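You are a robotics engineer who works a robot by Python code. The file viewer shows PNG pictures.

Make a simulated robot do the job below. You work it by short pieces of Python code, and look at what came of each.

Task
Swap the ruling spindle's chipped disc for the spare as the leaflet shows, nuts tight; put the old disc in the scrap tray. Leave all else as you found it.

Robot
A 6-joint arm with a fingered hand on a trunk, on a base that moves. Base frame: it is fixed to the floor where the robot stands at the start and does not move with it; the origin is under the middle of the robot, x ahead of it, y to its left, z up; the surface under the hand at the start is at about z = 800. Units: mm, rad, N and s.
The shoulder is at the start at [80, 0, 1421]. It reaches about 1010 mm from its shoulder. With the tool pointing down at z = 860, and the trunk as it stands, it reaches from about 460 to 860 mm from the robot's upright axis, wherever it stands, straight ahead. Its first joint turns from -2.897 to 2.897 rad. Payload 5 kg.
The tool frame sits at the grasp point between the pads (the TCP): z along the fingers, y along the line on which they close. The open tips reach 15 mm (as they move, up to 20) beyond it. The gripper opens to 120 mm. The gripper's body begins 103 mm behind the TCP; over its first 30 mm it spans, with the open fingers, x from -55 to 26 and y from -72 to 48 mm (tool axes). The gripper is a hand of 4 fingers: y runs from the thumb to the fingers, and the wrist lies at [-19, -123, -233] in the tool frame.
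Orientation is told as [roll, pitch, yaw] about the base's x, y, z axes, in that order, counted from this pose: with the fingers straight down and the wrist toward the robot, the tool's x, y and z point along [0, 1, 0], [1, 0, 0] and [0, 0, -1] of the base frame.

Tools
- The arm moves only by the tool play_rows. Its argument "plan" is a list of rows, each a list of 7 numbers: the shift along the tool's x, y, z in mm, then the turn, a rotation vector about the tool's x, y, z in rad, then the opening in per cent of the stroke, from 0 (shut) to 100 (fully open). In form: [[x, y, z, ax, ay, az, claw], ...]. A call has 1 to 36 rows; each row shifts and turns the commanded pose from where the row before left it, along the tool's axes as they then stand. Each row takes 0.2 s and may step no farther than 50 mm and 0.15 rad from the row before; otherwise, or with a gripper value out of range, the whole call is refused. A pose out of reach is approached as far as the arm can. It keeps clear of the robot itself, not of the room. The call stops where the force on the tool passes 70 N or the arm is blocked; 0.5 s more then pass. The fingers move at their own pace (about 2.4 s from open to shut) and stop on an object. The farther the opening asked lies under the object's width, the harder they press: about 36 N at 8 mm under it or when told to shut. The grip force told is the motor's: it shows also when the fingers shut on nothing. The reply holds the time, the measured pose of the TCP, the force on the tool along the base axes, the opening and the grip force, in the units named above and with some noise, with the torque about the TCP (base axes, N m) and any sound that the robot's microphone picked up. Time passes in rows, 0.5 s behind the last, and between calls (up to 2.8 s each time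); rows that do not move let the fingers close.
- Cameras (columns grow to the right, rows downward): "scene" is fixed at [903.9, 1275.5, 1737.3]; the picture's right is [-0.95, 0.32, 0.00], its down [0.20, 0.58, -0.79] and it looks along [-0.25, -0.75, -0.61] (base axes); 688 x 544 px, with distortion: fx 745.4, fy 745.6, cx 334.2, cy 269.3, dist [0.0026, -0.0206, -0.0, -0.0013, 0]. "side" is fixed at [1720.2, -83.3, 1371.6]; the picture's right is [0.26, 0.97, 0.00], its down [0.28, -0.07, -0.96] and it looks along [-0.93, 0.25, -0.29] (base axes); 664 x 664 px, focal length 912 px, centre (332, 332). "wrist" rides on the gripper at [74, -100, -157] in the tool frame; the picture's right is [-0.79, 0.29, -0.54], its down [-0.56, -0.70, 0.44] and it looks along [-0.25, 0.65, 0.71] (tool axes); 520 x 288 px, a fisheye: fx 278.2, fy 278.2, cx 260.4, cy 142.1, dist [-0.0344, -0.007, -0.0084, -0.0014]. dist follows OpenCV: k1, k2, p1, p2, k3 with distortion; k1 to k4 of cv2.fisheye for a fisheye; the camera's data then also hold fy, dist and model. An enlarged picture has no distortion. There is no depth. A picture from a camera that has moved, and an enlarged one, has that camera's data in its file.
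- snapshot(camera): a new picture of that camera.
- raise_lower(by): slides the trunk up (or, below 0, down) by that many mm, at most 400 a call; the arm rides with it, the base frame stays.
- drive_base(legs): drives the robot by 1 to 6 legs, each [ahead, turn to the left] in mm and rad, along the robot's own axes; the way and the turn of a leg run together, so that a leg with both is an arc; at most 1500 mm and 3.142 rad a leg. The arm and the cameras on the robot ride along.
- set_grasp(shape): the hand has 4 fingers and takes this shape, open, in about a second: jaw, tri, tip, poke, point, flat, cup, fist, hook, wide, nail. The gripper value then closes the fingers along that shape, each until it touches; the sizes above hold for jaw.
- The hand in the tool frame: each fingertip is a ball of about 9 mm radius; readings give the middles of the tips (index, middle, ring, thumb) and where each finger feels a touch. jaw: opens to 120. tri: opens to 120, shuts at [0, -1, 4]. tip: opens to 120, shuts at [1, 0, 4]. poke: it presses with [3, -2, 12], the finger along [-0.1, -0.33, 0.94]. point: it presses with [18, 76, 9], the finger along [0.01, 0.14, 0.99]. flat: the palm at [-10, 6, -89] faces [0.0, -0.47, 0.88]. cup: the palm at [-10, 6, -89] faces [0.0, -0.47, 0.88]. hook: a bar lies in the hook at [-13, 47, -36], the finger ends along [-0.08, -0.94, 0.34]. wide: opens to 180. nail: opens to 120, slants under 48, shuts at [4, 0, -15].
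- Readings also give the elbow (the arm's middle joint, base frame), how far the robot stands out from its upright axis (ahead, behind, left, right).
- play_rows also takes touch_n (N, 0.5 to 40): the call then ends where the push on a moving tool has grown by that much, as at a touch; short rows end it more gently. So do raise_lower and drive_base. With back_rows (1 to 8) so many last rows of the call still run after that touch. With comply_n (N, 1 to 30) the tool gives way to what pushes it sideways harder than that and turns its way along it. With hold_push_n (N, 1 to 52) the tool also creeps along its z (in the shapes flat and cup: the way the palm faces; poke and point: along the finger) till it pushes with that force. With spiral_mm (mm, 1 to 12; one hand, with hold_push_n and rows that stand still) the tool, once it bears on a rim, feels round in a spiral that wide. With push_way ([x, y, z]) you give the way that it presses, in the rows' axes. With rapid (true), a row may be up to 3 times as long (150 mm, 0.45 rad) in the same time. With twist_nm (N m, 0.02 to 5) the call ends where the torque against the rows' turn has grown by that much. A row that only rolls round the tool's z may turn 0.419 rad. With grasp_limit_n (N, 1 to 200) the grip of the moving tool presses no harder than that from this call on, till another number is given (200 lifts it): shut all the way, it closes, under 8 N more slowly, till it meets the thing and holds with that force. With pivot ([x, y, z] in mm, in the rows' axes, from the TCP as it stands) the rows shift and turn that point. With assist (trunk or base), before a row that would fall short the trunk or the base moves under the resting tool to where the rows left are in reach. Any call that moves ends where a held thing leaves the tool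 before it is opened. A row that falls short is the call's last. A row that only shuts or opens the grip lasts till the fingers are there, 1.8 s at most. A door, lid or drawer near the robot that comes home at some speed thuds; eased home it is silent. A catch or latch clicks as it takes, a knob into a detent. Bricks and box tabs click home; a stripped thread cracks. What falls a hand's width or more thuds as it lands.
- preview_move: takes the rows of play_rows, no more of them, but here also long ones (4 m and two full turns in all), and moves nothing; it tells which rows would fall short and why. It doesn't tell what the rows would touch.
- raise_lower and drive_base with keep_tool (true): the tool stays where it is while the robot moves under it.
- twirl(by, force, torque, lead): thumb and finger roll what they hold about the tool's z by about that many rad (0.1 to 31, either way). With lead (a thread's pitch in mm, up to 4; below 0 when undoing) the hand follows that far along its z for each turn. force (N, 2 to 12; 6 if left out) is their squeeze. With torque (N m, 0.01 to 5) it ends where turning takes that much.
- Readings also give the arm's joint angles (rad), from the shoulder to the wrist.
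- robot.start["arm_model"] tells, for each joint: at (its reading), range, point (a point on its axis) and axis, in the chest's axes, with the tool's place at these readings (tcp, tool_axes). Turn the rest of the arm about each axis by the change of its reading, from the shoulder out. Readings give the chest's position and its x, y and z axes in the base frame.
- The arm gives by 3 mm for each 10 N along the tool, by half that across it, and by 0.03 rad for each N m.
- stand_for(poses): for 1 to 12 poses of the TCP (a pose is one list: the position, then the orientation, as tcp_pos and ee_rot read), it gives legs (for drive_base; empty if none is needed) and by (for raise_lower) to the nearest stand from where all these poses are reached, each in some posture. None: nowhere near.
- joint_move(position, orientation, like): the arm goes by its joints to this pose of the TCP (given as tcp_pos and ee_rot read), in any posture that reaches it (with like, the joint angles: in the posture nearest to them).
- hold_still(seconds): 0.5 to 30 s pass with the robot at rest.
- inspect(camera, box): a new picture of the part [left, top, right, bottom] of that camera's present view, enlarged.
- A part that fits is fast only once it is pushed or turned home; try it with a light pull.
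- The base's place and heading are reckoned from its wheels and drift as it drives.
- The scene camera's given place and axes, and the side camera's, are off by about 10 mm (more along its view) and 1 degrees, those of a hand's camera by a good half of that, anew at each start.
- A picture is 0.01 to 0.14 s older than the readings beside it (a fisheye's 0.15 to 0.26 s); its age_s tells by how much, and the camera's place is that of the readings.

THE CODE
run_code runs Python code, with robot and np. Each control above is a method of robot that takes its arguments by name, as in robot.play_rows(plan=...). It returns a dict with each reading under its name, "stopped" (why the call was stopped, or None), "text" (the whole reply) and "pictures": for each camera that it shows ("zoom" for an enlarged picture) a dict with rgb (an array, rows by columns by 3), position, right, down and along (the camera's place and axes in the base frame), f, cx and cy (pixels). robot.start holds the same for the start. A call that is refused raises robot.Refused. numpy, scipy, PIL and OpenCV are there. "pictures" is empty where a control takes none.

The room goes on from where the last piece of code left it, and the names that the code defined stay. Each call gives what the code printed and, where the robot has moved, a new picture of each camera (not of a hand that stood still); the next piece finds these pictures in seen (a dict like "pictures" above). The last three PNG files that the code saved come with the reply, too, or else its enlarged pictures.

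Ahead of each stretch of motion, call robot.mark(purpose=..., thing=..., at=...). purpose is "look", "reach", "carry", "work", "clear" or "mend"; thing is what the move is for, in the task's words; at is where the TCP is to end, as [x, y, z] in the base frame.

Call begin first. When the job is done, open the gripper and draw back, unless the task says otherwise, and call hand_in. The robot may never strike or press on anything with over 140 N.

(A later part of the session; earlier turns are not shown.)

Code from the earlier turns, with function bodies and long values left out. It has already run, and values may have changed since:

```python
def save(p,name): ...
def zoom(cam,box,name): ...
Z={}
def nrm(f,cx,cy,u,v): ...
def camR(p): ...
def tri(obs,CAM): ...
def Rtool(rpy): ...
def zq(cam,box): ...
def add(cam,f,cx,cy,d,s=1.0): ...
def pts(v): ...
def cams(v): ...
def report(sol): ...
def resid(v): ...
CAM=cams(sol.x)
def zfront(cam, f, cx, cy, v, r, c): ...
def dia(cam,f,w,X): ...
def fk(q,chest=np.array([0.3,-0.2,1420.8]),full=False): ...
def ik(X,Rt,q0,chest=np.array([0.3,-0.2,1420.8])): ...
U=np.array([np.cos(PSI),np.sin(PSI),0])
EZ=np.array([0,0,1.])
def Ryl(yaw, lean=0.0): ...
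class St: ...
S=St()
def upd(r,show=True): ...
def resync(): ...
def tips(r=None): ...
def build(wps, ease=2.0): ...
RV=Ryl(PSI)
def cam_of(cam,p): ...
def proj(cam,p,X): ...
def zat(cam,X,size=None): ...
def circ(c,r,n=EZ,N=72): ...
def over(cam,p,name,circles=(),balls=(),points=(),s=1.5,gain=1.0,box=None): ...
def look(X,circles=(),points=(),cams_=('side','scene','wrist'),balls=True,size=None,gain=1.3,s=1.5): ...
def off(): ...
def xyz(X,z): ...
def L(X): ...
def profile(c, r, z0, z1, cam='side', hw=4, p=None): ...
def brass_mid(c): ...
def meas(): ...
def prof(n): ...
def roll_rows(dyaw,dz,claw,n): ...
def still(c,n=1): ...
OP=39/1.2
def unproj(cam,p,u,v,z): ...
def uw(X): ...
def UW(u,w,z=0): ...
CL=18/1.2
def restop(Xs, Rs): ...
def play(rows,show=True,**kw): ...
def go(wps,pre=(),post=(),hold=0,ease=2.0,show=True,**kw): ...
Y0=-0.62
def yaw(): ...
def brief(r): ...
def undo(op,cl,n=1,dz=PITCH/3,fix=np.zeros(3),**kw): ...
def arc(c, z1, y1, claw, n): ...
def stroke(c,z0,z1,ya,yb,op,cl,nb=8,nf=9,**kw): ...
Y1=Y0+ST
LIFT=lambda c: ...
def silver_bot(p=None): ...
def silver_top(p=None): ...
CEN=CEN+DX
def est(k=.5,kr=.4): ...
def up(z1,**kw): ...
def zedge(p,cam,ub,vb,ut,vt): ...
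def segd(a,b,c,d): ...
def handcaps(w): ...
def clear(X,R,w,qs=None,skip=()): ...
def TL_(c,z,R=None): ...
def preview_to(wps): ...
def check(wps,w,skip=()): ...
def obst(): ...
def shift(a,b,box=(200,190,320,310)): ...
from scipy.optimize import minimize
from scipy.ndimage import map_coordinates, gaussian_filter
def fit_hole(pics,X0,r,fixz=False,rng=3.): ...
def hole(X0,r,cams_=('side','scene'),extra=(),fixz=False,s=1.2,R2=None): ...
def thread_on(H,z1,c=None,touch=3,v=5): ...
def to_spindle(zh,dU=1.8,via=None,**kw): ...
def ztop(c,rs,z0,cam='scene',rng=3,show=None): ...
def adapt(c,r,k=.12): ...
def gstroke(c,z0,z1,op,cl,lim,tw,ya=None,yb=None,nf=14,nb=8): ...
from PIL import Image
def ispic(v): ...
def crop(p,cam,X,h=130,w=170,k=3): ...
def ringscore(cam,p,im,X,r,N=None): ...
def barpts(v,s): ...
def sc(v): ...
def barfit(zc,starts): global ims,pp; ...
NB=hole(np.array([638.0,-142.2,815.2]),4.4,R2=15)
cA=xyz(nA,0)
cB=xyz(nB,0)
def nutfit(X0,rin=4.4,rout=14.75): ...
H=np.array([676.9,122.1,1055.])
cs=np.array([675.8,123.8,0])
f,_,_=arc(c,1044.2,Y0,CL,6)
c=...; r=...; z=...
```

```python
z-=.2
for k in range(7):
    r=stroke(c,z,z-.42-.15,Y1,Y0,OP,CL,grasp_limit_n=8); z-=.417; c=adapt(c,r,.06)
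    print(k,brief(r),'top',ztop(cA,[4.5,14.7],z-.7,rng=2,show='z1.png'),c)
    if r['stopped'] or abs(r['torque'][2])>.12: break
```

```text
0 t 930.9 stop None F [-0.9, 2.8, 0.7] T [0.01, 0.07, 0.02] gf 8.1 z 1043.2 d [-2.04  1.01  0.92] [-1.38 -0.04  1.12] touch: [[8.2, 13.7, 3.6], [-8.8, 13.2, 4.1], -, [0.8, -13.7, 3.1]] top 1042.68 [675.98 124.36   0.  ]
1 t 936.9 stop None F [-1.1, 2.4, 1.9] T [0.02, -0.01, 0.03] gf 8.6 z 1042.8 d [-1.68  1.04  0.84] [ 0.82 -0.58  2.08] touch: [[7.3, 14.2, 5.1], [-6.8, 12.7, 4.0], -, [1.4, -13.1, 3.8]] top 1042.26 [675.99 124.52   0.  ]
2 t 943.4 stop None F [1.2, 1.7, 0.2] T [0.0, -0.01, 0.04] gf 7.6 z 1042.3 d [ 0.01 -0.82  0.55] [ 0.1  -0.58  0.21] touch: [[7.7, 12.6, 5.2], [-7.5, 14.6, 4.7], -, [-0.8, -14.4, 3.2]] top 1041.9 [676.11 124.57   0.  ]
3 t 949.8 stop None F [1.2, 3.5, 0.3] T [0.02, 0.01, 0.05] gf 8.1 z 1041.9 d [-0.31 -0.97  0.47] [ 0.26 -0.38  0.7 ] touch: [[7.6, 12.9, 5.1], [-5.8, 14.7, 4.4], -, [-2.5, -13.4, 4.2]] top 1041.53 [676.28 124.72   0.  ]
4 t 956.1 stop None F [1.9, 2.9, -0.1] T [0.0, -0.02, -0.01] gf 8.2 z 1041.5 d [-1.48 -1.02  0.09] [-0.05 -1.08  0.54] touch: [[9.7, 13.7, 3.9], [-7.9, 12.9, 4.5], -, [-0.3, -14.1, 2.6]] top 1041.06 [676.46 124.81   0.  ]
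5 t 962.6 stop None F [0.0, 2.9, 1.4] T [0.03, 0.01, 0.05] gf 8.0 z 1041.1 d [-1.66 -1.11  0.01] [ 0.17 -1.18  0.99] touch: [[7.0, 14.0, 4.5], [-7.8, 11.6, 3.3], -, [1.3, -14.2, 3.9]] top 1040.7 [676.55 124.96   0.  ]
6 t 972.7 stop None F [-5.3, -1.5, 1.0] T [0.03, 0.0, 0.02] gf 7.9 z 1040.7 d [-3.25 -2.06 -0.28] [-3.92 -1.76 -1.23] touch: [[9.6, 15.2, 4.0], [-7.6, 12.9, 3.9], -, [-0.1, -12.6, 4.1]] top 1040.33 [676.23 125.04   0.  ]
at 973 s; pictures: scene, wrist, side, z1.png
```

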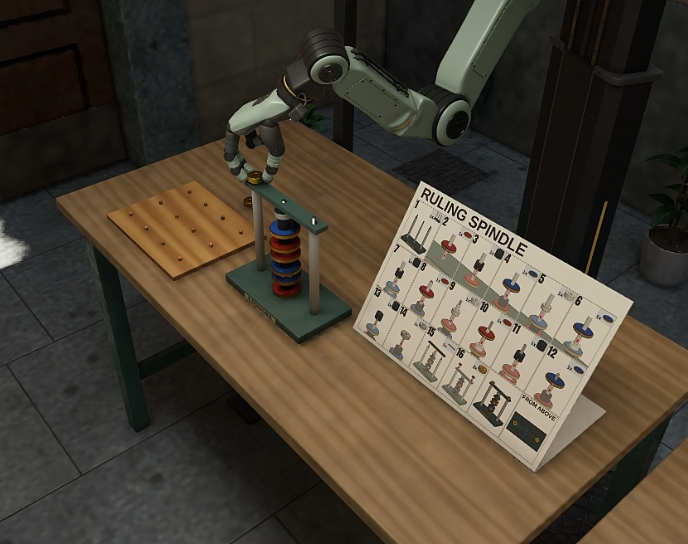

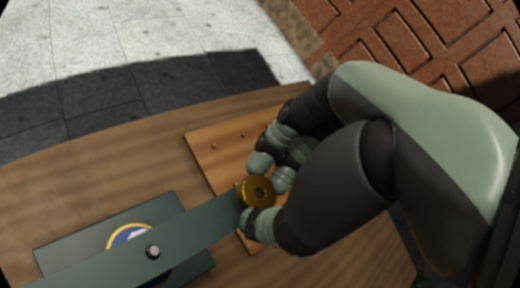

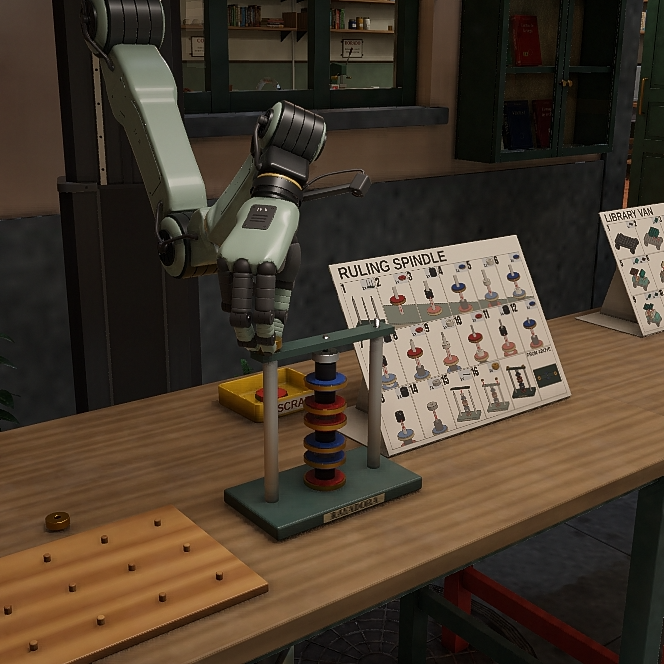

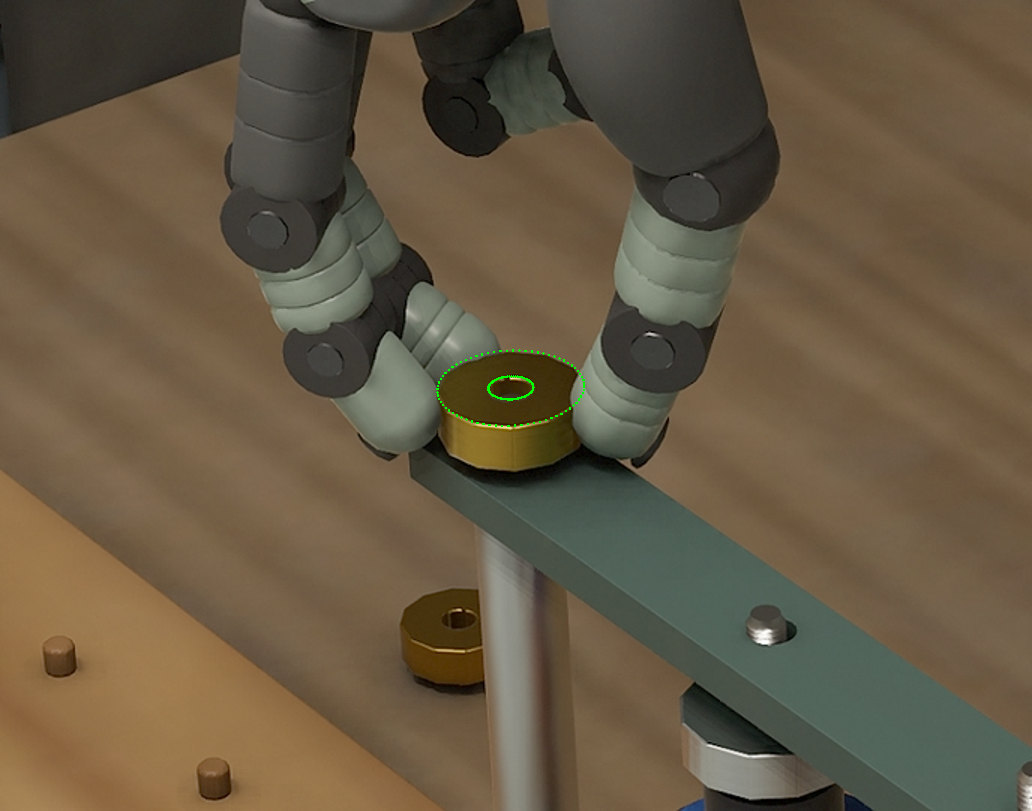

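```python
print(r['text']); print(S.X,yaw())
o=look(xyz(cA,1030),circles=[(xyz(cA,1040.3),14.7)],cams_=('side',),s=1.5,size=70)
p=zat('side',xyz(CEN,870),size=230); over('side',p,'z2.png',[],gain=1.5,s=1.2)
```

```text
t: 972.7
tcp_pos: [673.3, 122.9, 1040.4]
ee_rot: [-0.002, -0.001, -0.619]
contact_force: [-5.3, -1.5, 1.0]
torque: [0.03, 0.0, 0.02]
gripper_width: 25.1
gripper_force: 7.9
shape: tri
fingertips: [[11.2, 23.0, 3.7], [-10.8, 19.8, 4.0], [-33.4, -4.8, -77.6], [-1.5, -20.0, 3.7]]
touch: [[9.6, 15.2, 4.0], [-7.6, 12.9, 3.9], -, [-0.1, -12.6, 4.1]]
joint angles: [-0.356, 0.504, 0.0, 1.768, -0.545, -1.833, 0.714]
elbow: [296.3, 81.8, 1084.1]
joints allow a turn about the tool's z of: [0.349, -2.269]
trunk travel left (down, up): [-700.0, 140.0]
robot x, y, heading: [-1.2, -1.6, 0.001]
stands out: [733.0, 296.0, 338.0, 338.0]
chest position: [-1.2, -0.1, 1420.4]
chest axes: [[1.0, 0.0001, 0.0007], [-0.0001, 1.0, 0.0002], [-0.0007, -0.0002, 1.0]]
[ 676.55  124.96 1040.68] -0.6199999999999994
side f,cx,cy 8652.5 920.1 199.2
at 973 s; pictures: z1.png, z2.png
```

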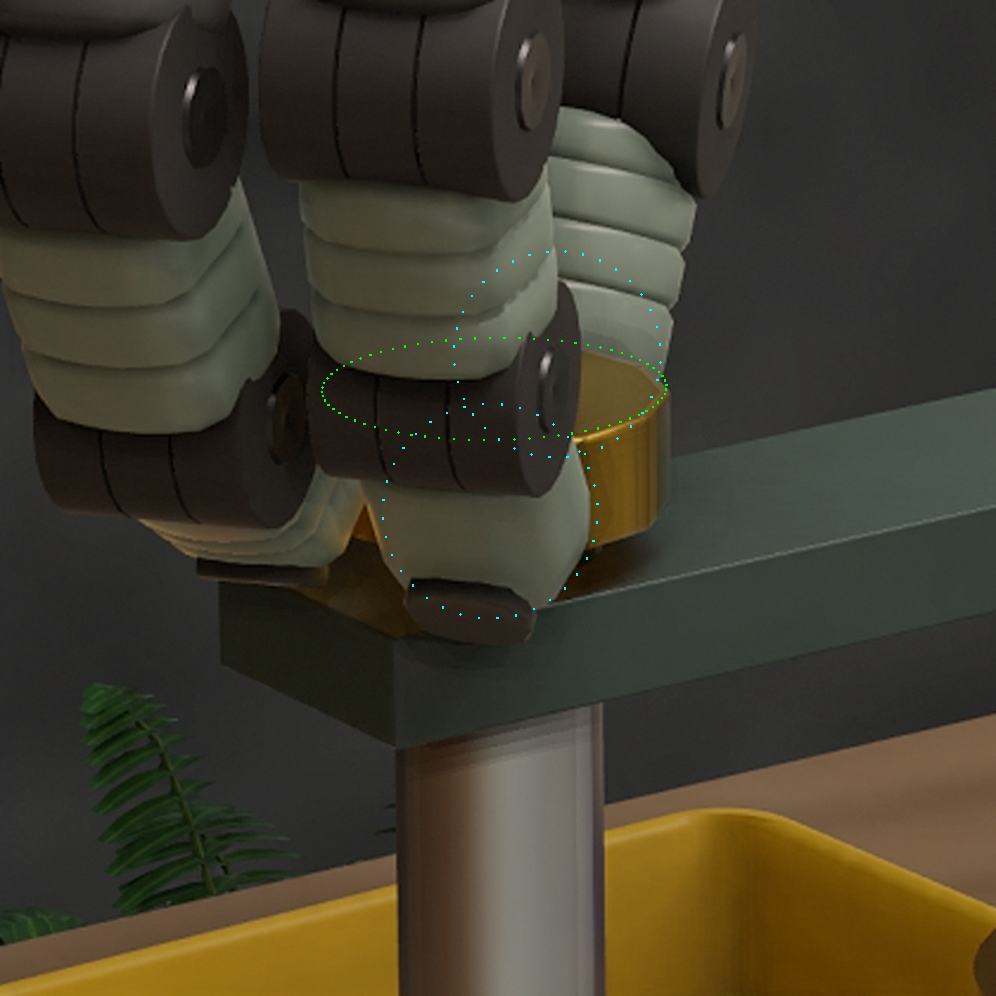

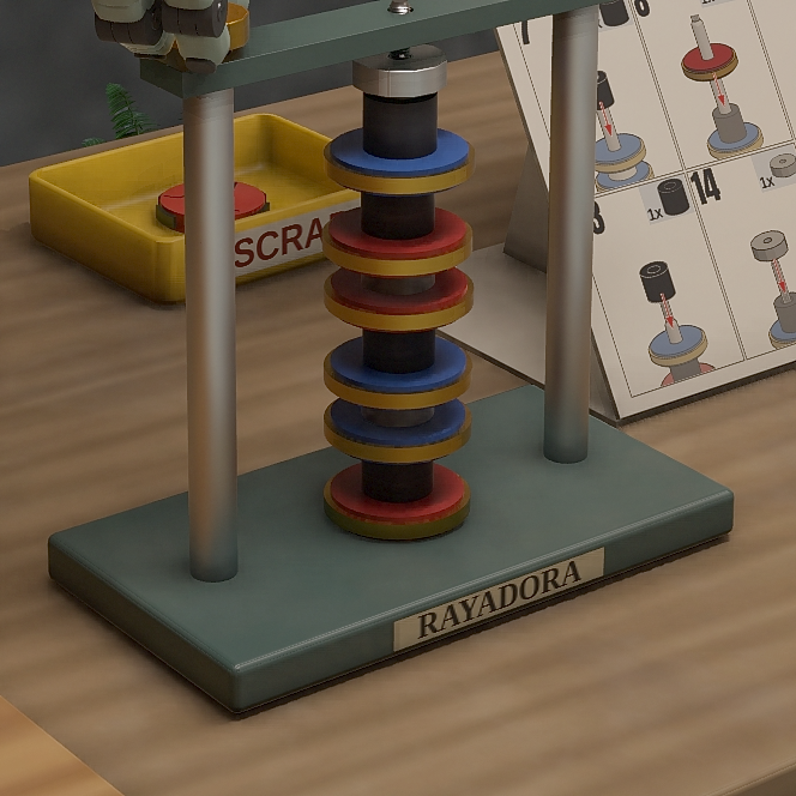

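```python
c=np.array([676.0,124.2,0])
for k in range(4):
    r0,r=gstroke(c,1041.2,1041.0,OP,CL,14,.28)
    zt=ztop(cA,[4.5,14.7],1039.6,rng=2,show='z1.png')
    print('  ',brief(r0)[:75]); print(brief(r),'yaw',r['ee_rot'][2],'top',zt)
    if r['stopped'] or abs(r['torque'][2])>.13 or np.linalg.norm(r['contact_force'])>7: break
```

```text
t 977.1 stop None F [0.0, -3.1, 0.0] T [0.0, -0.01, 0.02] gf 13.8 z 1041.0 
t 980.3 stop None F [-2.6, 5.3, -0.4] T [-0.03, 0.03, 0.01] gf 14.3 z 1041.0 d [-1.6  1.5  0.1] [-2.42  0.44  0.03] touch: [[6.5, 16.0, 2.4], [-8.4, 14.6, 4.1], -, [0.9, -12.6, 3.3]] yaw -0.62 top 1039.95
   t 985.6 stop None F [-0.8, 0.1, 0.9] T [0.07, -0.04, -0.04] gf 13.8 z 1041.
t 988.9 stop None F [1.5, 5.0, 0.4] T [-0.03, 0.03, 0.19] gf 14.1 z 1041.0 d [-0.6  0.3 -1.2] [-1.36  0.59 -0.27] touch: [[8.2, 13.6, 4.5], [-6.6, 12.9, 4.6], -, [-0.2, -18.8, 9.0]] yaw -0.622 top 1038.8
at 989 s; pictures: scene, wrist, side, z1.png
```

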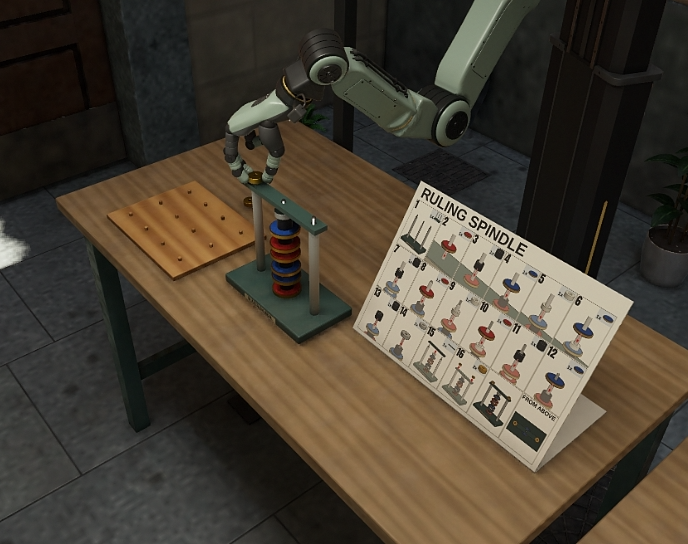

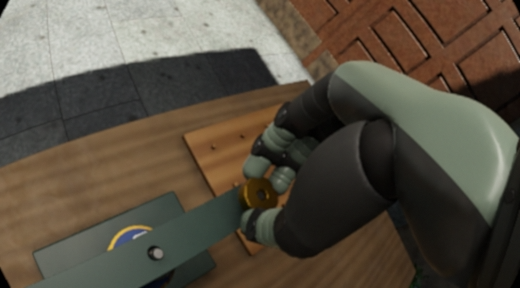

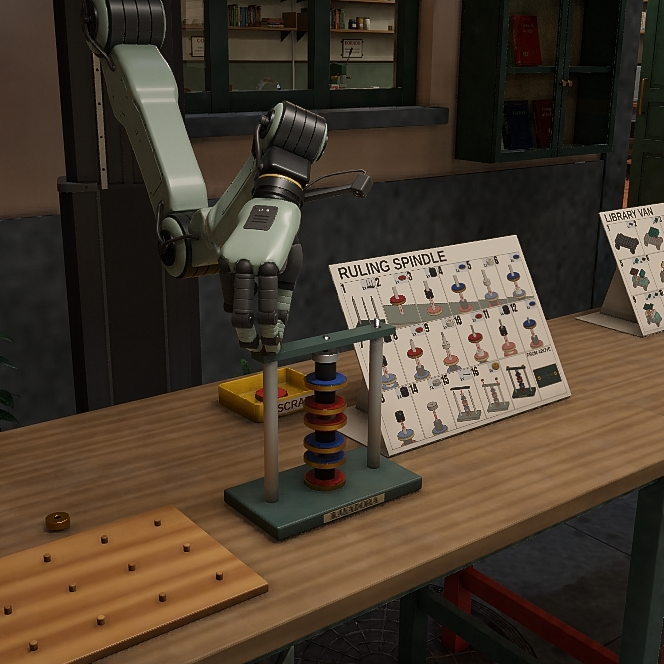

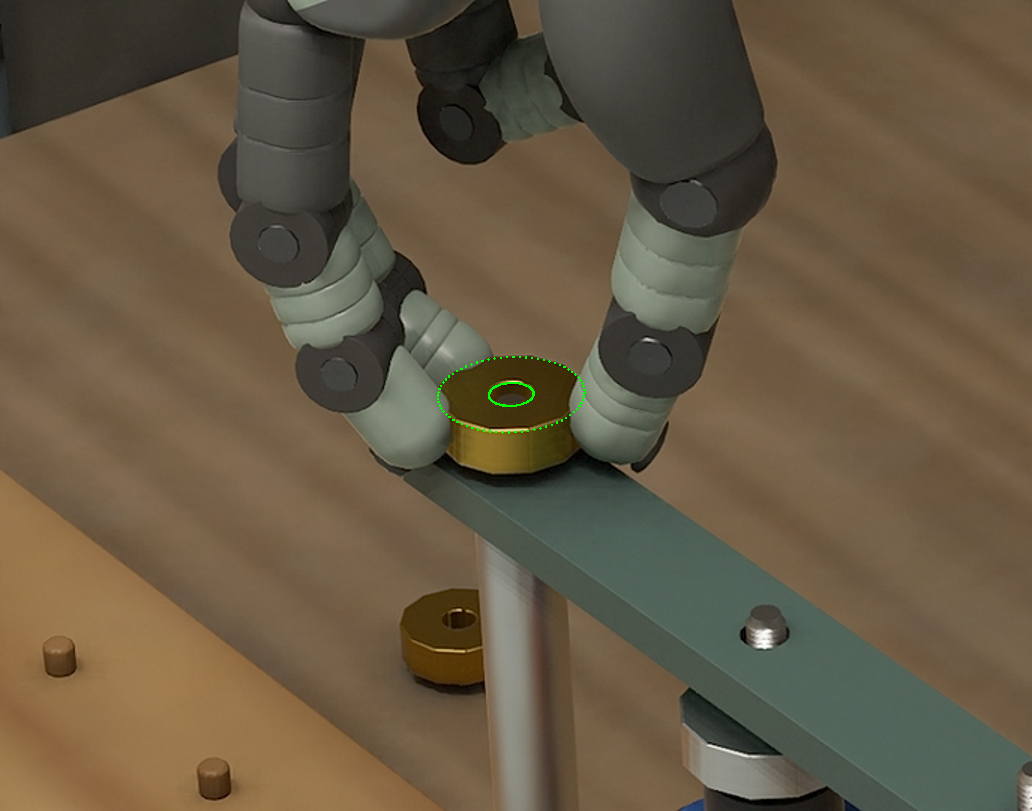

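```python
def facet_pic(c): return zat('scene',xyz(c,1036),size=50)
for k in range(3):
    r0,r=gstroke(c,1041.2,1041.1,OP,CL,18,.28,ya=.85,yb=-.15,nf=9,nb=7 if k==0 else 5)
    zt=ztop(cA,[4.5,14.7],1039.6,rng=1,show='z1.png')
    print('  ',brief(r0)[:75]); print(brief(r),'yaw',r['ee_rot'][2],'top',zt)
    if r['stopped'] or abs(r['torque'][2])>.2 or np.linalg.norm(r['contact_force'])>7: break
```

```text
t 994.1 stop None F [0.2, 0.3, 0.7] T [0.04, -0.02, -0.01] gf 12.3 z 1041.1
t 996.2 stop None F [-1.8, 3.0, 0.3] T [0.04, -0.01, 0.09] gf 18.3 z 1041.1 d [-2.  -0.8 -2. ] [-1.88 -0.93 -1.23] touch: [[8.6, 13.0, 4.1], [-8.0, 12.6, 3.8], -, [-3.1, -13.1, 3.2]] yaw -0.157 top 1038.6
   t 1000.1 stop None F [2.2, -0.4, -0.1] T [0.03, -0.08, 0.0] gf 10.0 z 1041.
t 1002.4 stop stopped in row 8: the torque grew by the amount asked; the commanded pose is now the measured one F [-0.7, 0.9, 0.6] T [0.02, 0.03, 0.21] gf 11.7 z 1041.1 d [-1.1  -1.3  -0.81] [-1.09  0.67  1.14] touch: [[6.6, 13.6, 4.0], [-8.4, 12.5, 4.4], -, [0.0, -13.2, 2.6]] yaw 0.001 top 1039.4
at 1002 s; pictures: scene, wrist, side, z1.png
```

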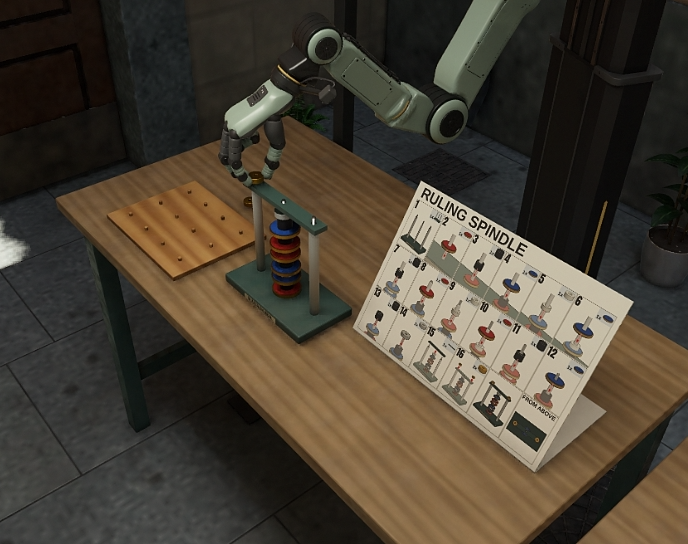

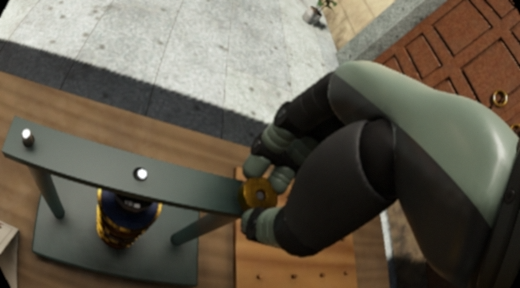

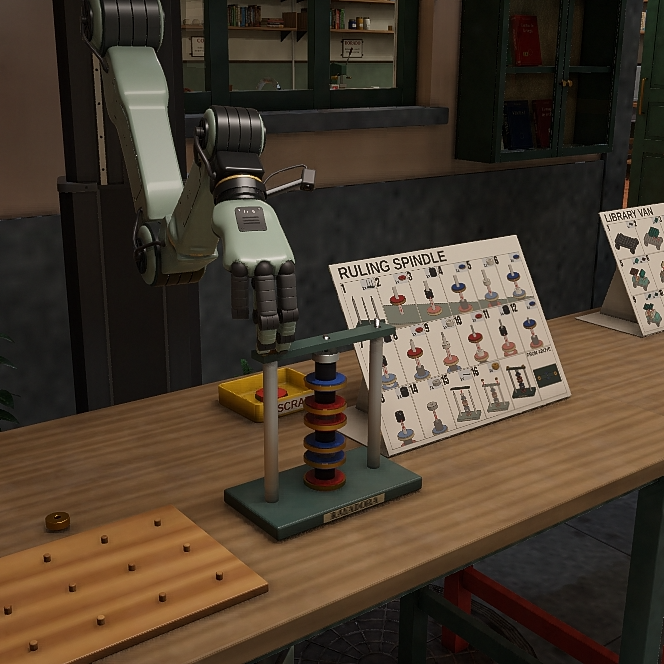

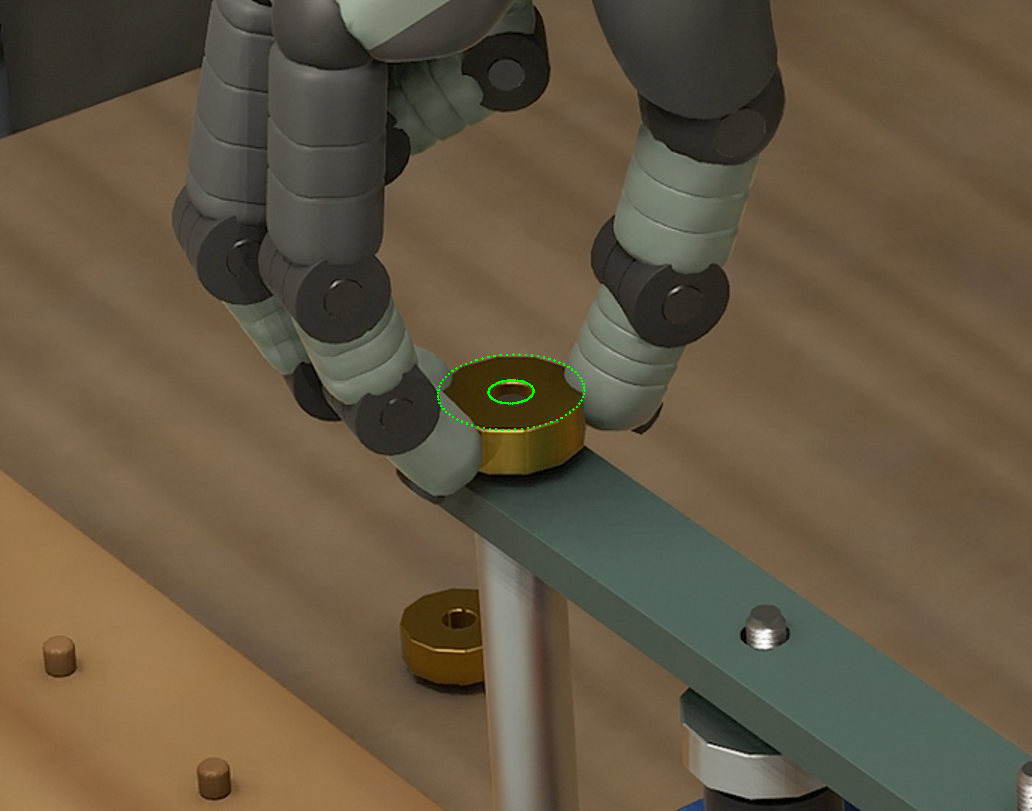

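```python
pa=facet_pic(cA)
CT=14/1.2
f,_,_=arc(c,S.X[2],yaw()-.24,CT,8)
r=play(still(CT)+f,show=False,twist_nm=.24,grasp_limit_n=22); print(brief(r),r['ee_rot'])
pb=facet_pic(cA)
im=np.concatenate([pa['rgb'],pb['rgb']],1); Image.fromarray(np.clip(im*1.5,0,255).astype('uint8')).save('z1.png')
```

```text
t 1004.5 stop None F [0.0, 0.0, 0.8] T [0.02, -0.02, 0.31] gf 22.1 z 1041.1 d [-1.6  -0.4  -1.21] [-2.03  1.03  0.15] touch: [[8.2, 14.0, 3.9], [-8.2, 12.7, 5.4], -, [-0.6, -13.3, 2.1]] [0.005, -0.006, -0.235]
at 1004 s; pictures: scene, wrist, side, z1.png
```

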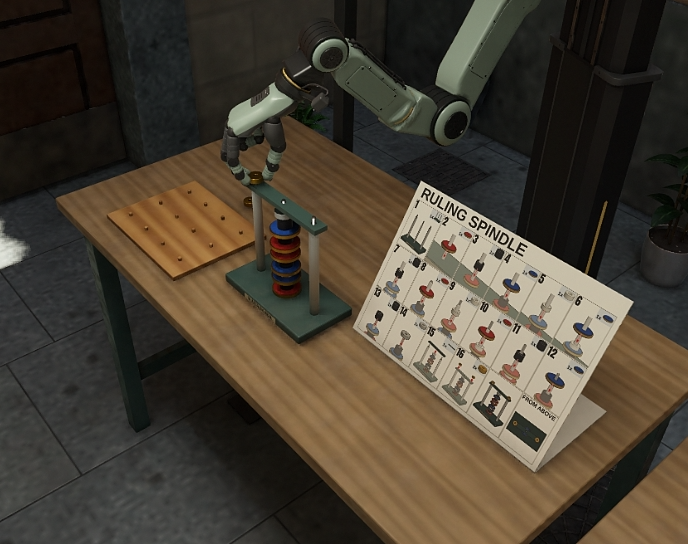

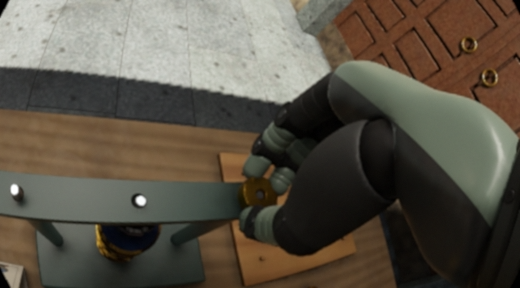

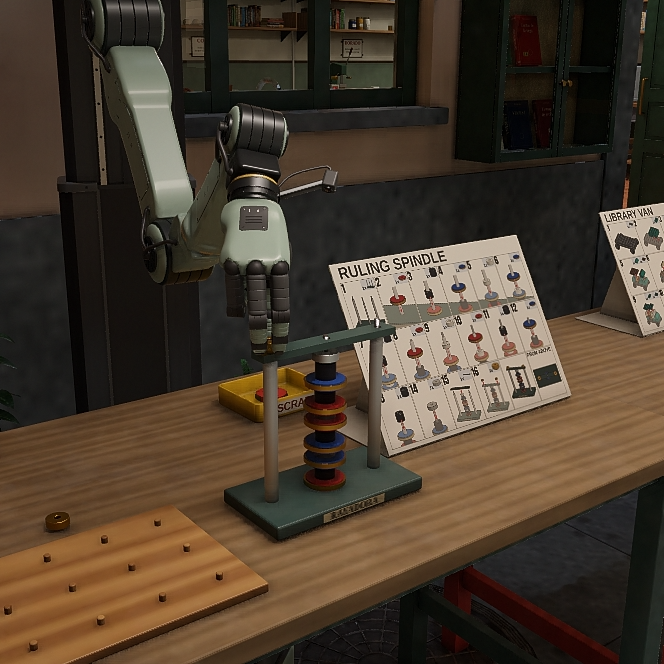

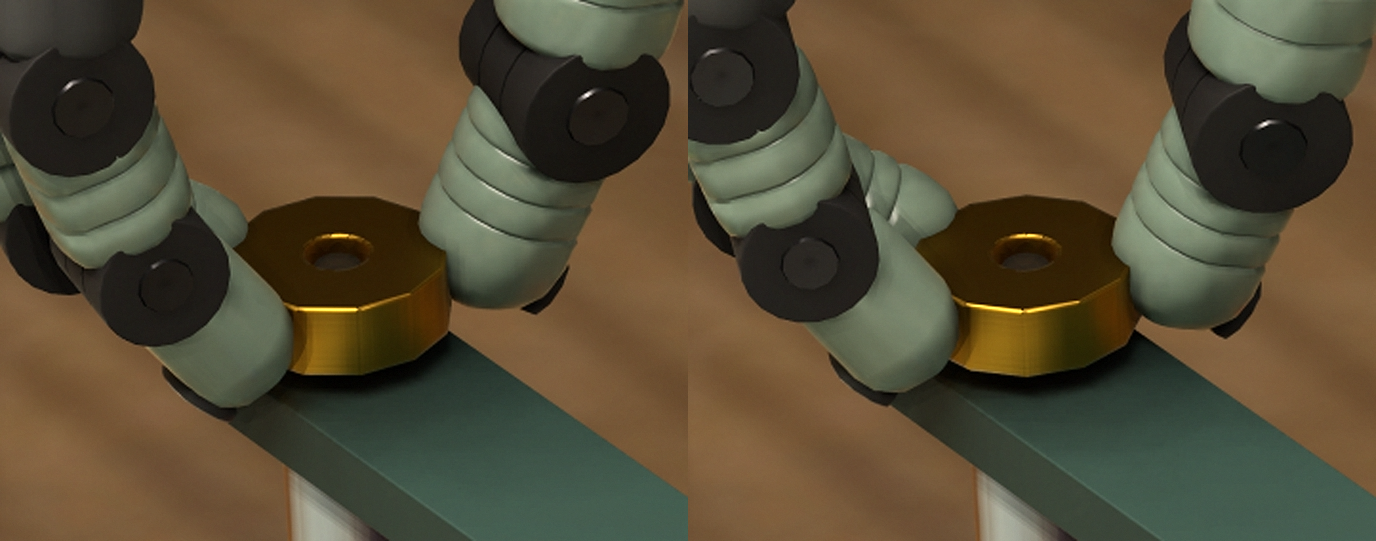

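```python
f,_,_=arc(c,S.X[2],yaw()-.17,CT,7)
r=play(f,show=False,twist_nm=.16,grasp_limit_n=24); print(brief(r),r['ee_rot'])
pc=facet_pic(cA)
im=np.concatenate([pb['rgb'],pc['rgb']],1); Image.fromarray(np.clip(im*1.5,0,255).astype('uint8')).save('z1.png')
```

```text
t 1006.3 stop None F [0.7, 2.4, 0.2] T [-0.01, 0.0, 0.44] gf 24.1 z 1041.1 d [-1.5  -0.5  -1.31] [-1.93  0.61 -0.75] touch: [[7.9, 13.9, 4.1], [-8.4, 12.0, 4.1], -, [-0.2, -13.9, 2.6]] [0.006, -0.004, -0.396]
at 1006 s; pictures: scene, wrist, side, z1.png
```

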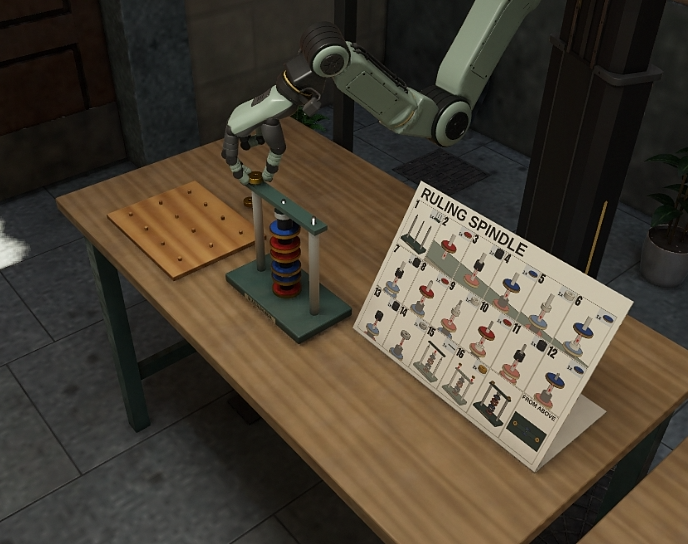

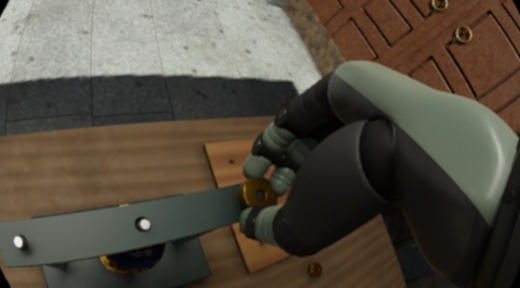

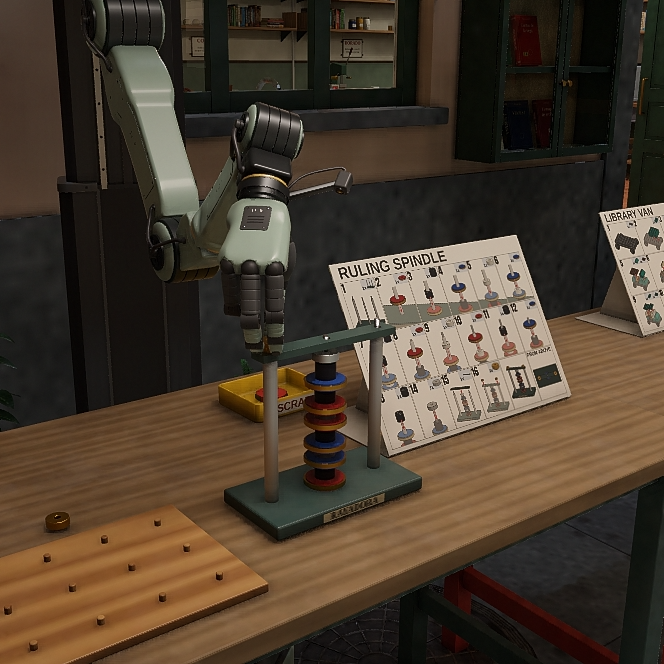

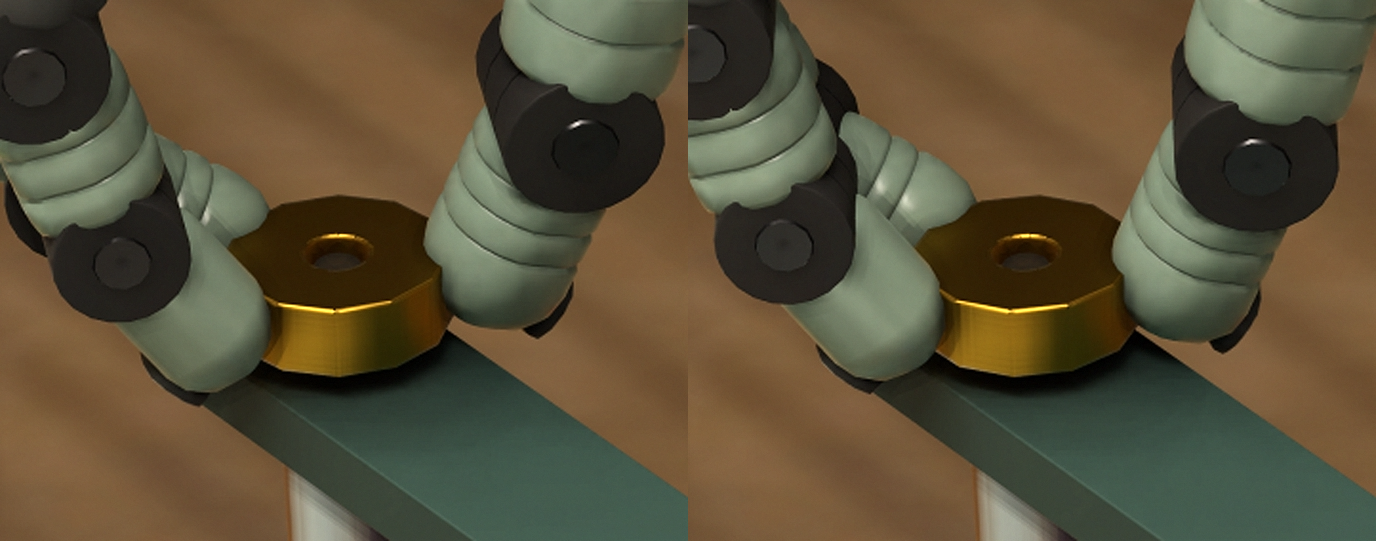

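```python
robot.mark(purpose='clear',thing='brass nut',at=[*cA[:2],1064])
r=go([dict(X=xyz(cA,1064),v=16)],pre=still(41/1.2,1),ease=1.5); print(est())
tg=xyz(NB-.6*U,815.9)
robot.mark(purpose='reach',thing='second brass nut',at=list(tg))
wps=[dict(X=xyz(S.X,1078),b=15),dict(X=UW(590,-275,1072),b=70,R=Ryl(.1)),dict(X=xyz(tg,920),b=50,R=RV),dict(X=xyz(tg,840),v=20)]
r=go(wps); print(est())
r=go([dict(X=tg,R=RV,v=8)],ease=1.5,touch_n=4)
o=look(NB,circles=[(NB,15)],cams_=('side','wrist'),s=1.2)
q=zq('side',[245,310,355,420]); X=xyz(cA,1028)
a=crop(Z['siA'],'side',X,90,110); b=crop(q,'side',X,90,110)
Image.fromarray(np.clip(np.concatenate([a,b],1)*1.7,0,255).astype('uint8')).save('z3.png'); print('mid',brass_mid(cA))
```

```text
t 1008.5 stop None tcp [675.8, 123.1, 1063.0] rot [0.008, -0.006, -0.415] F [-0.6, -0.1, -0.5] T [0.0, 0.0, -0.03] w 41.8 gf 0.1
    fingertips: [[12.8, 29.8, 4.9], [-11.7, 30.0, 5.3], [-32.5, -8.7, -65.8], [0.1, -30.8, 3.2]] | joints allow a turn about the tool's z of: [0.524, -1.92]
    rows 4 cmd [ 675.95  123.68 1064.  ] meas-cmd [-0.15 -0.58 -1.  ] fk-cmd [-1.    0.45  1.24] drot [ 4.92 -8.7  -4.64]
[-0.57 -0.06  0.12]
t 1012.3 stop None tcp [635.9, -144.2, 839.1] rot [0.0, 0.003, 0.376] F [0.5, -0.8, -0.5] T [-0.01, -0.01, 0.03] w 41.8 gf 0.0
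    fingertips: [[12.8, 29.8, 4.9], [-11.7, 30.0, 5.3], [-32.5, -8.7, -65.8], [0.1, -30.8, 3.2]] | joints allow a turn about the tool's z of: [2.967, -1.396]
    rows 17 cmd [ 638.47 -142.72  840.  ] meas-cmd [-2.57 -1.48 -0.9 ] fk-cmd [-3.47  0.35 -1.41] drot [-1.11  2.79 -7.  ]
[-3.02 -0.56 -1.15]
t 1014.0 stop None tcp [637.0, -141.9, 815.0] rot [0.0, 0.003, 0.376] F [0.5, -0.2, 1.1] T [0.01, -0.05, 0.0] w 41.8 gf 0.0
    fingertips: [[12.8, 29.8, 4.9], [-11.7, 30.0, 5.3], [-32.5, -8.7, -65.8], [0.1, -30.8, 3.2]] | touch: [[17.4, 29.5, 15.4], -, -, -] | joints allow a turn about the tool's z of: [2.793, -1.222]
    rows 5 cmd [ 638.47 -142.72  815.9 ] meas-cmd [-1.47  0.82 -0.9 ] fk-cmd [-1.9   1.03 -0.53] drot [-1.11  2.79 -7.  ]
side f,cx,cy 5506.1 1992.0 -784.7
wrist f,cx,cy 1012.6 253.3 42.4
mid 1034.3500000000022
at 1014 s; pictures: scene, wrist, side, z1.png, z2.png, z3.png
```

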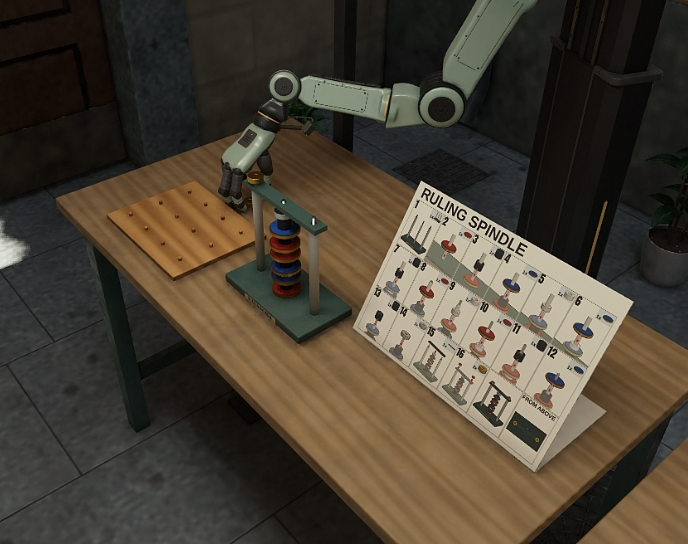

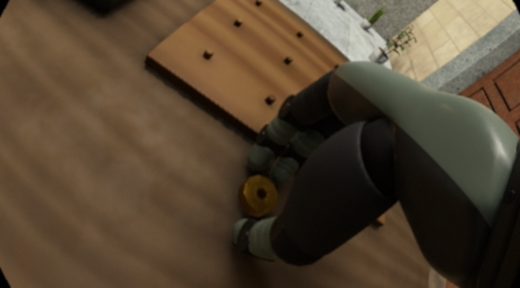

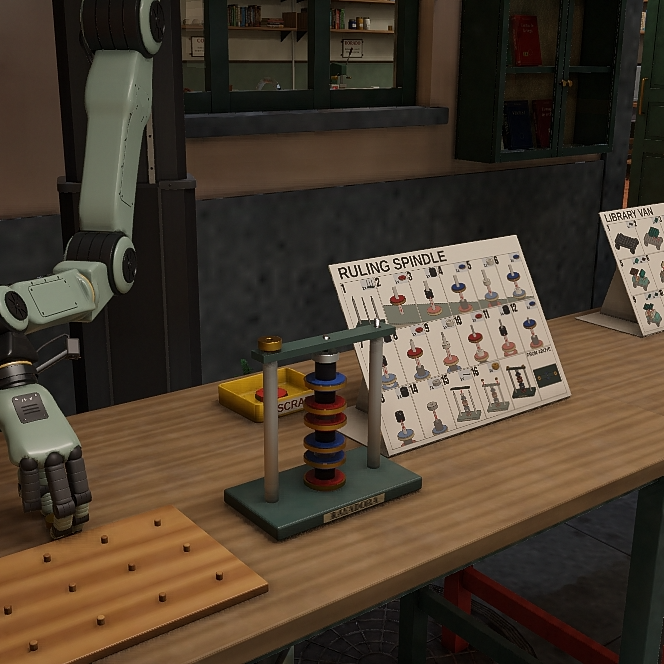

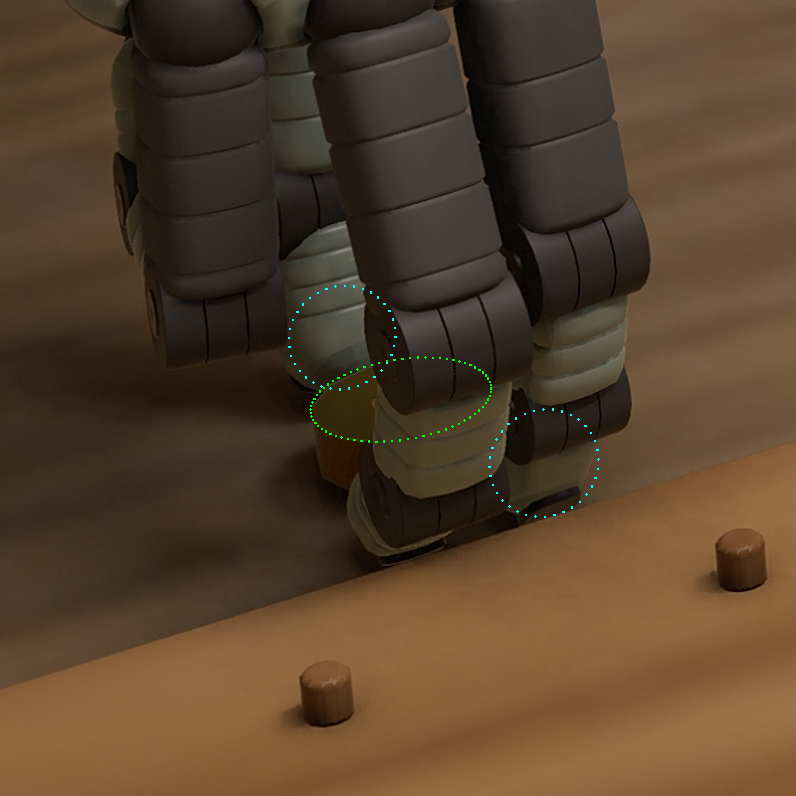

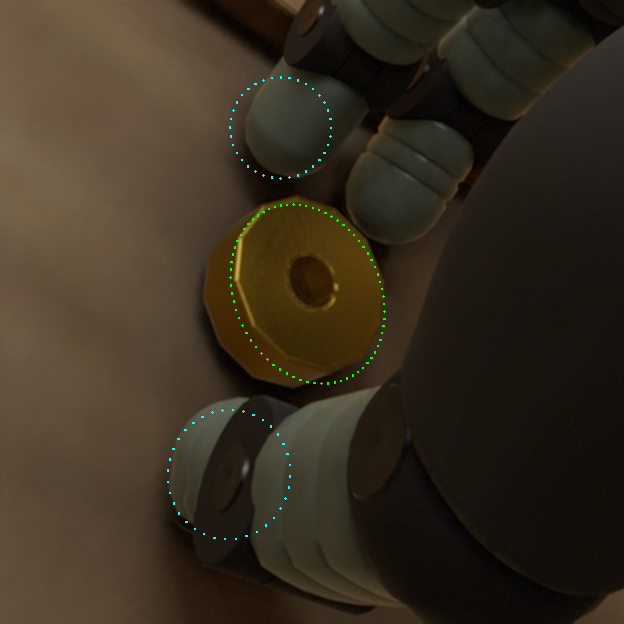

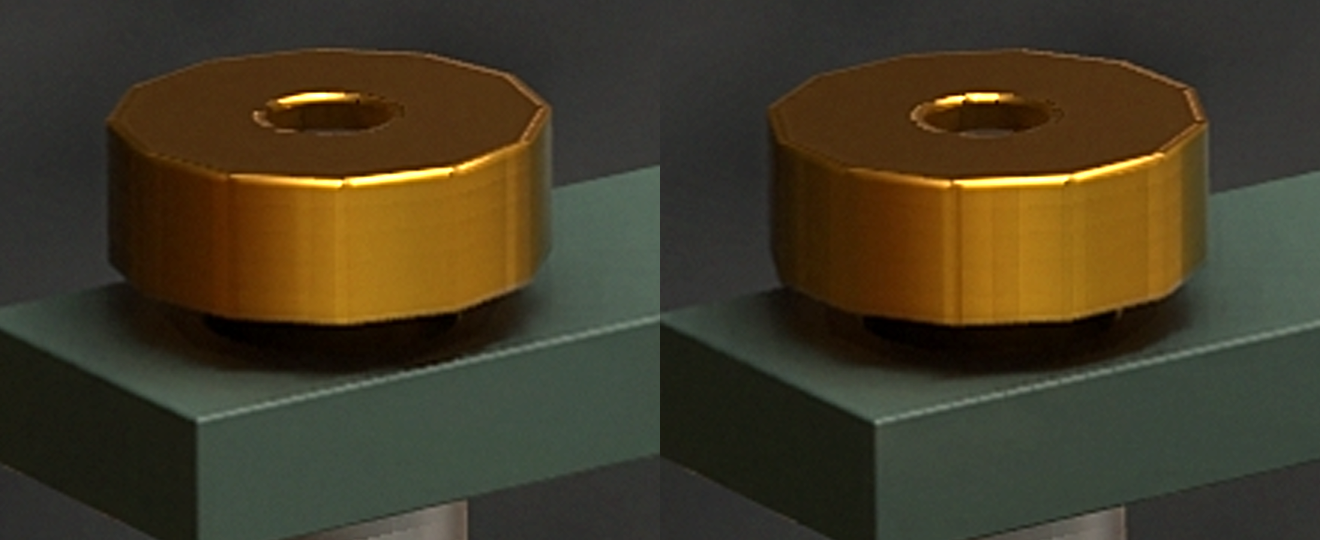

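```python
r=play([[0,0,-.6,0,0,0,S.open]]+still(CL,1),grasp_limit_n=8)
robot.mark(purpose='carry',thing='second brass nut',at=[*cB[:2],1046])
r=go([dict(X=xyz(S.X,S.X[2]+8),v=5)],ease=1.5)
o=look(NB+8*EZ,circles=[(NB+8*EZ,15)],cams_=('side','wrist'),s=1.2)
```

```text
t 1015.7 stop None tcp [637.1, -142.3, 815.1] rot [0.0, 0.003, 0.376] F [0.8, -0.4, -0.7] T [-0.02, -0.01, 0.0] w 22.0 gf 7.5
    fingertips: [[10.4, 19.0, 5.0], [-11.0, 18.9, 4.2], [-32.8, -8.5, -72.6], [0.3, -21.0, 2.7]] | touch: [[6.6, 14.1, 6.6], [-6.9, 13.3, 5.1], -, [1.2, -13.4, 3.0]] | joints allow a turn about the tool's z of: [2.793, -1.222]
    rows 2 cmd [ 638.47 -142.72  816.5 ] meas-cmd [-1.37  0.42 -1.4 ] fk-cmd [-1.05  0.67 -0.14] drot [-1.11  2.79 -7.  ]
t 1016.8 stop None tcp [638.3, -142.5, 823.8] rot [0.0, 0.003, 0.376] F [0.4, 0.0, -0.2] T [-0.01, 0.0, -0.03] w 22.0 gf 8.5
    fingertips: [[10.4, 19.0, 5.0], [-11.0, 18.9, 4.2], [-32.6, -6.2, -77.6], [0.3, -21.0, 2.7]] | touch: [[6.6, 13.4, 5.1], [-7.5, 13.3, 4.8], -, [0.6, -13.0, 2.8]] | joints allow a turn about the tool's z of: [2.967, -1.396]
    rows 4 cmd [ 638.47 -142.72  824.5 ] meas-cmd [-0.17  0.22 -0.7 ] fk-cmd [-0.41  0.42  0.67] drot [-1.11  2.79 -7.  ]
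side f,cx,cy 5506.1 1992.0 -748.5
wrist f,cx,cy 1012.6 274.2 42.1
at 1017 s; pictures: scene, wrist, side, z1.png, z2.png
```

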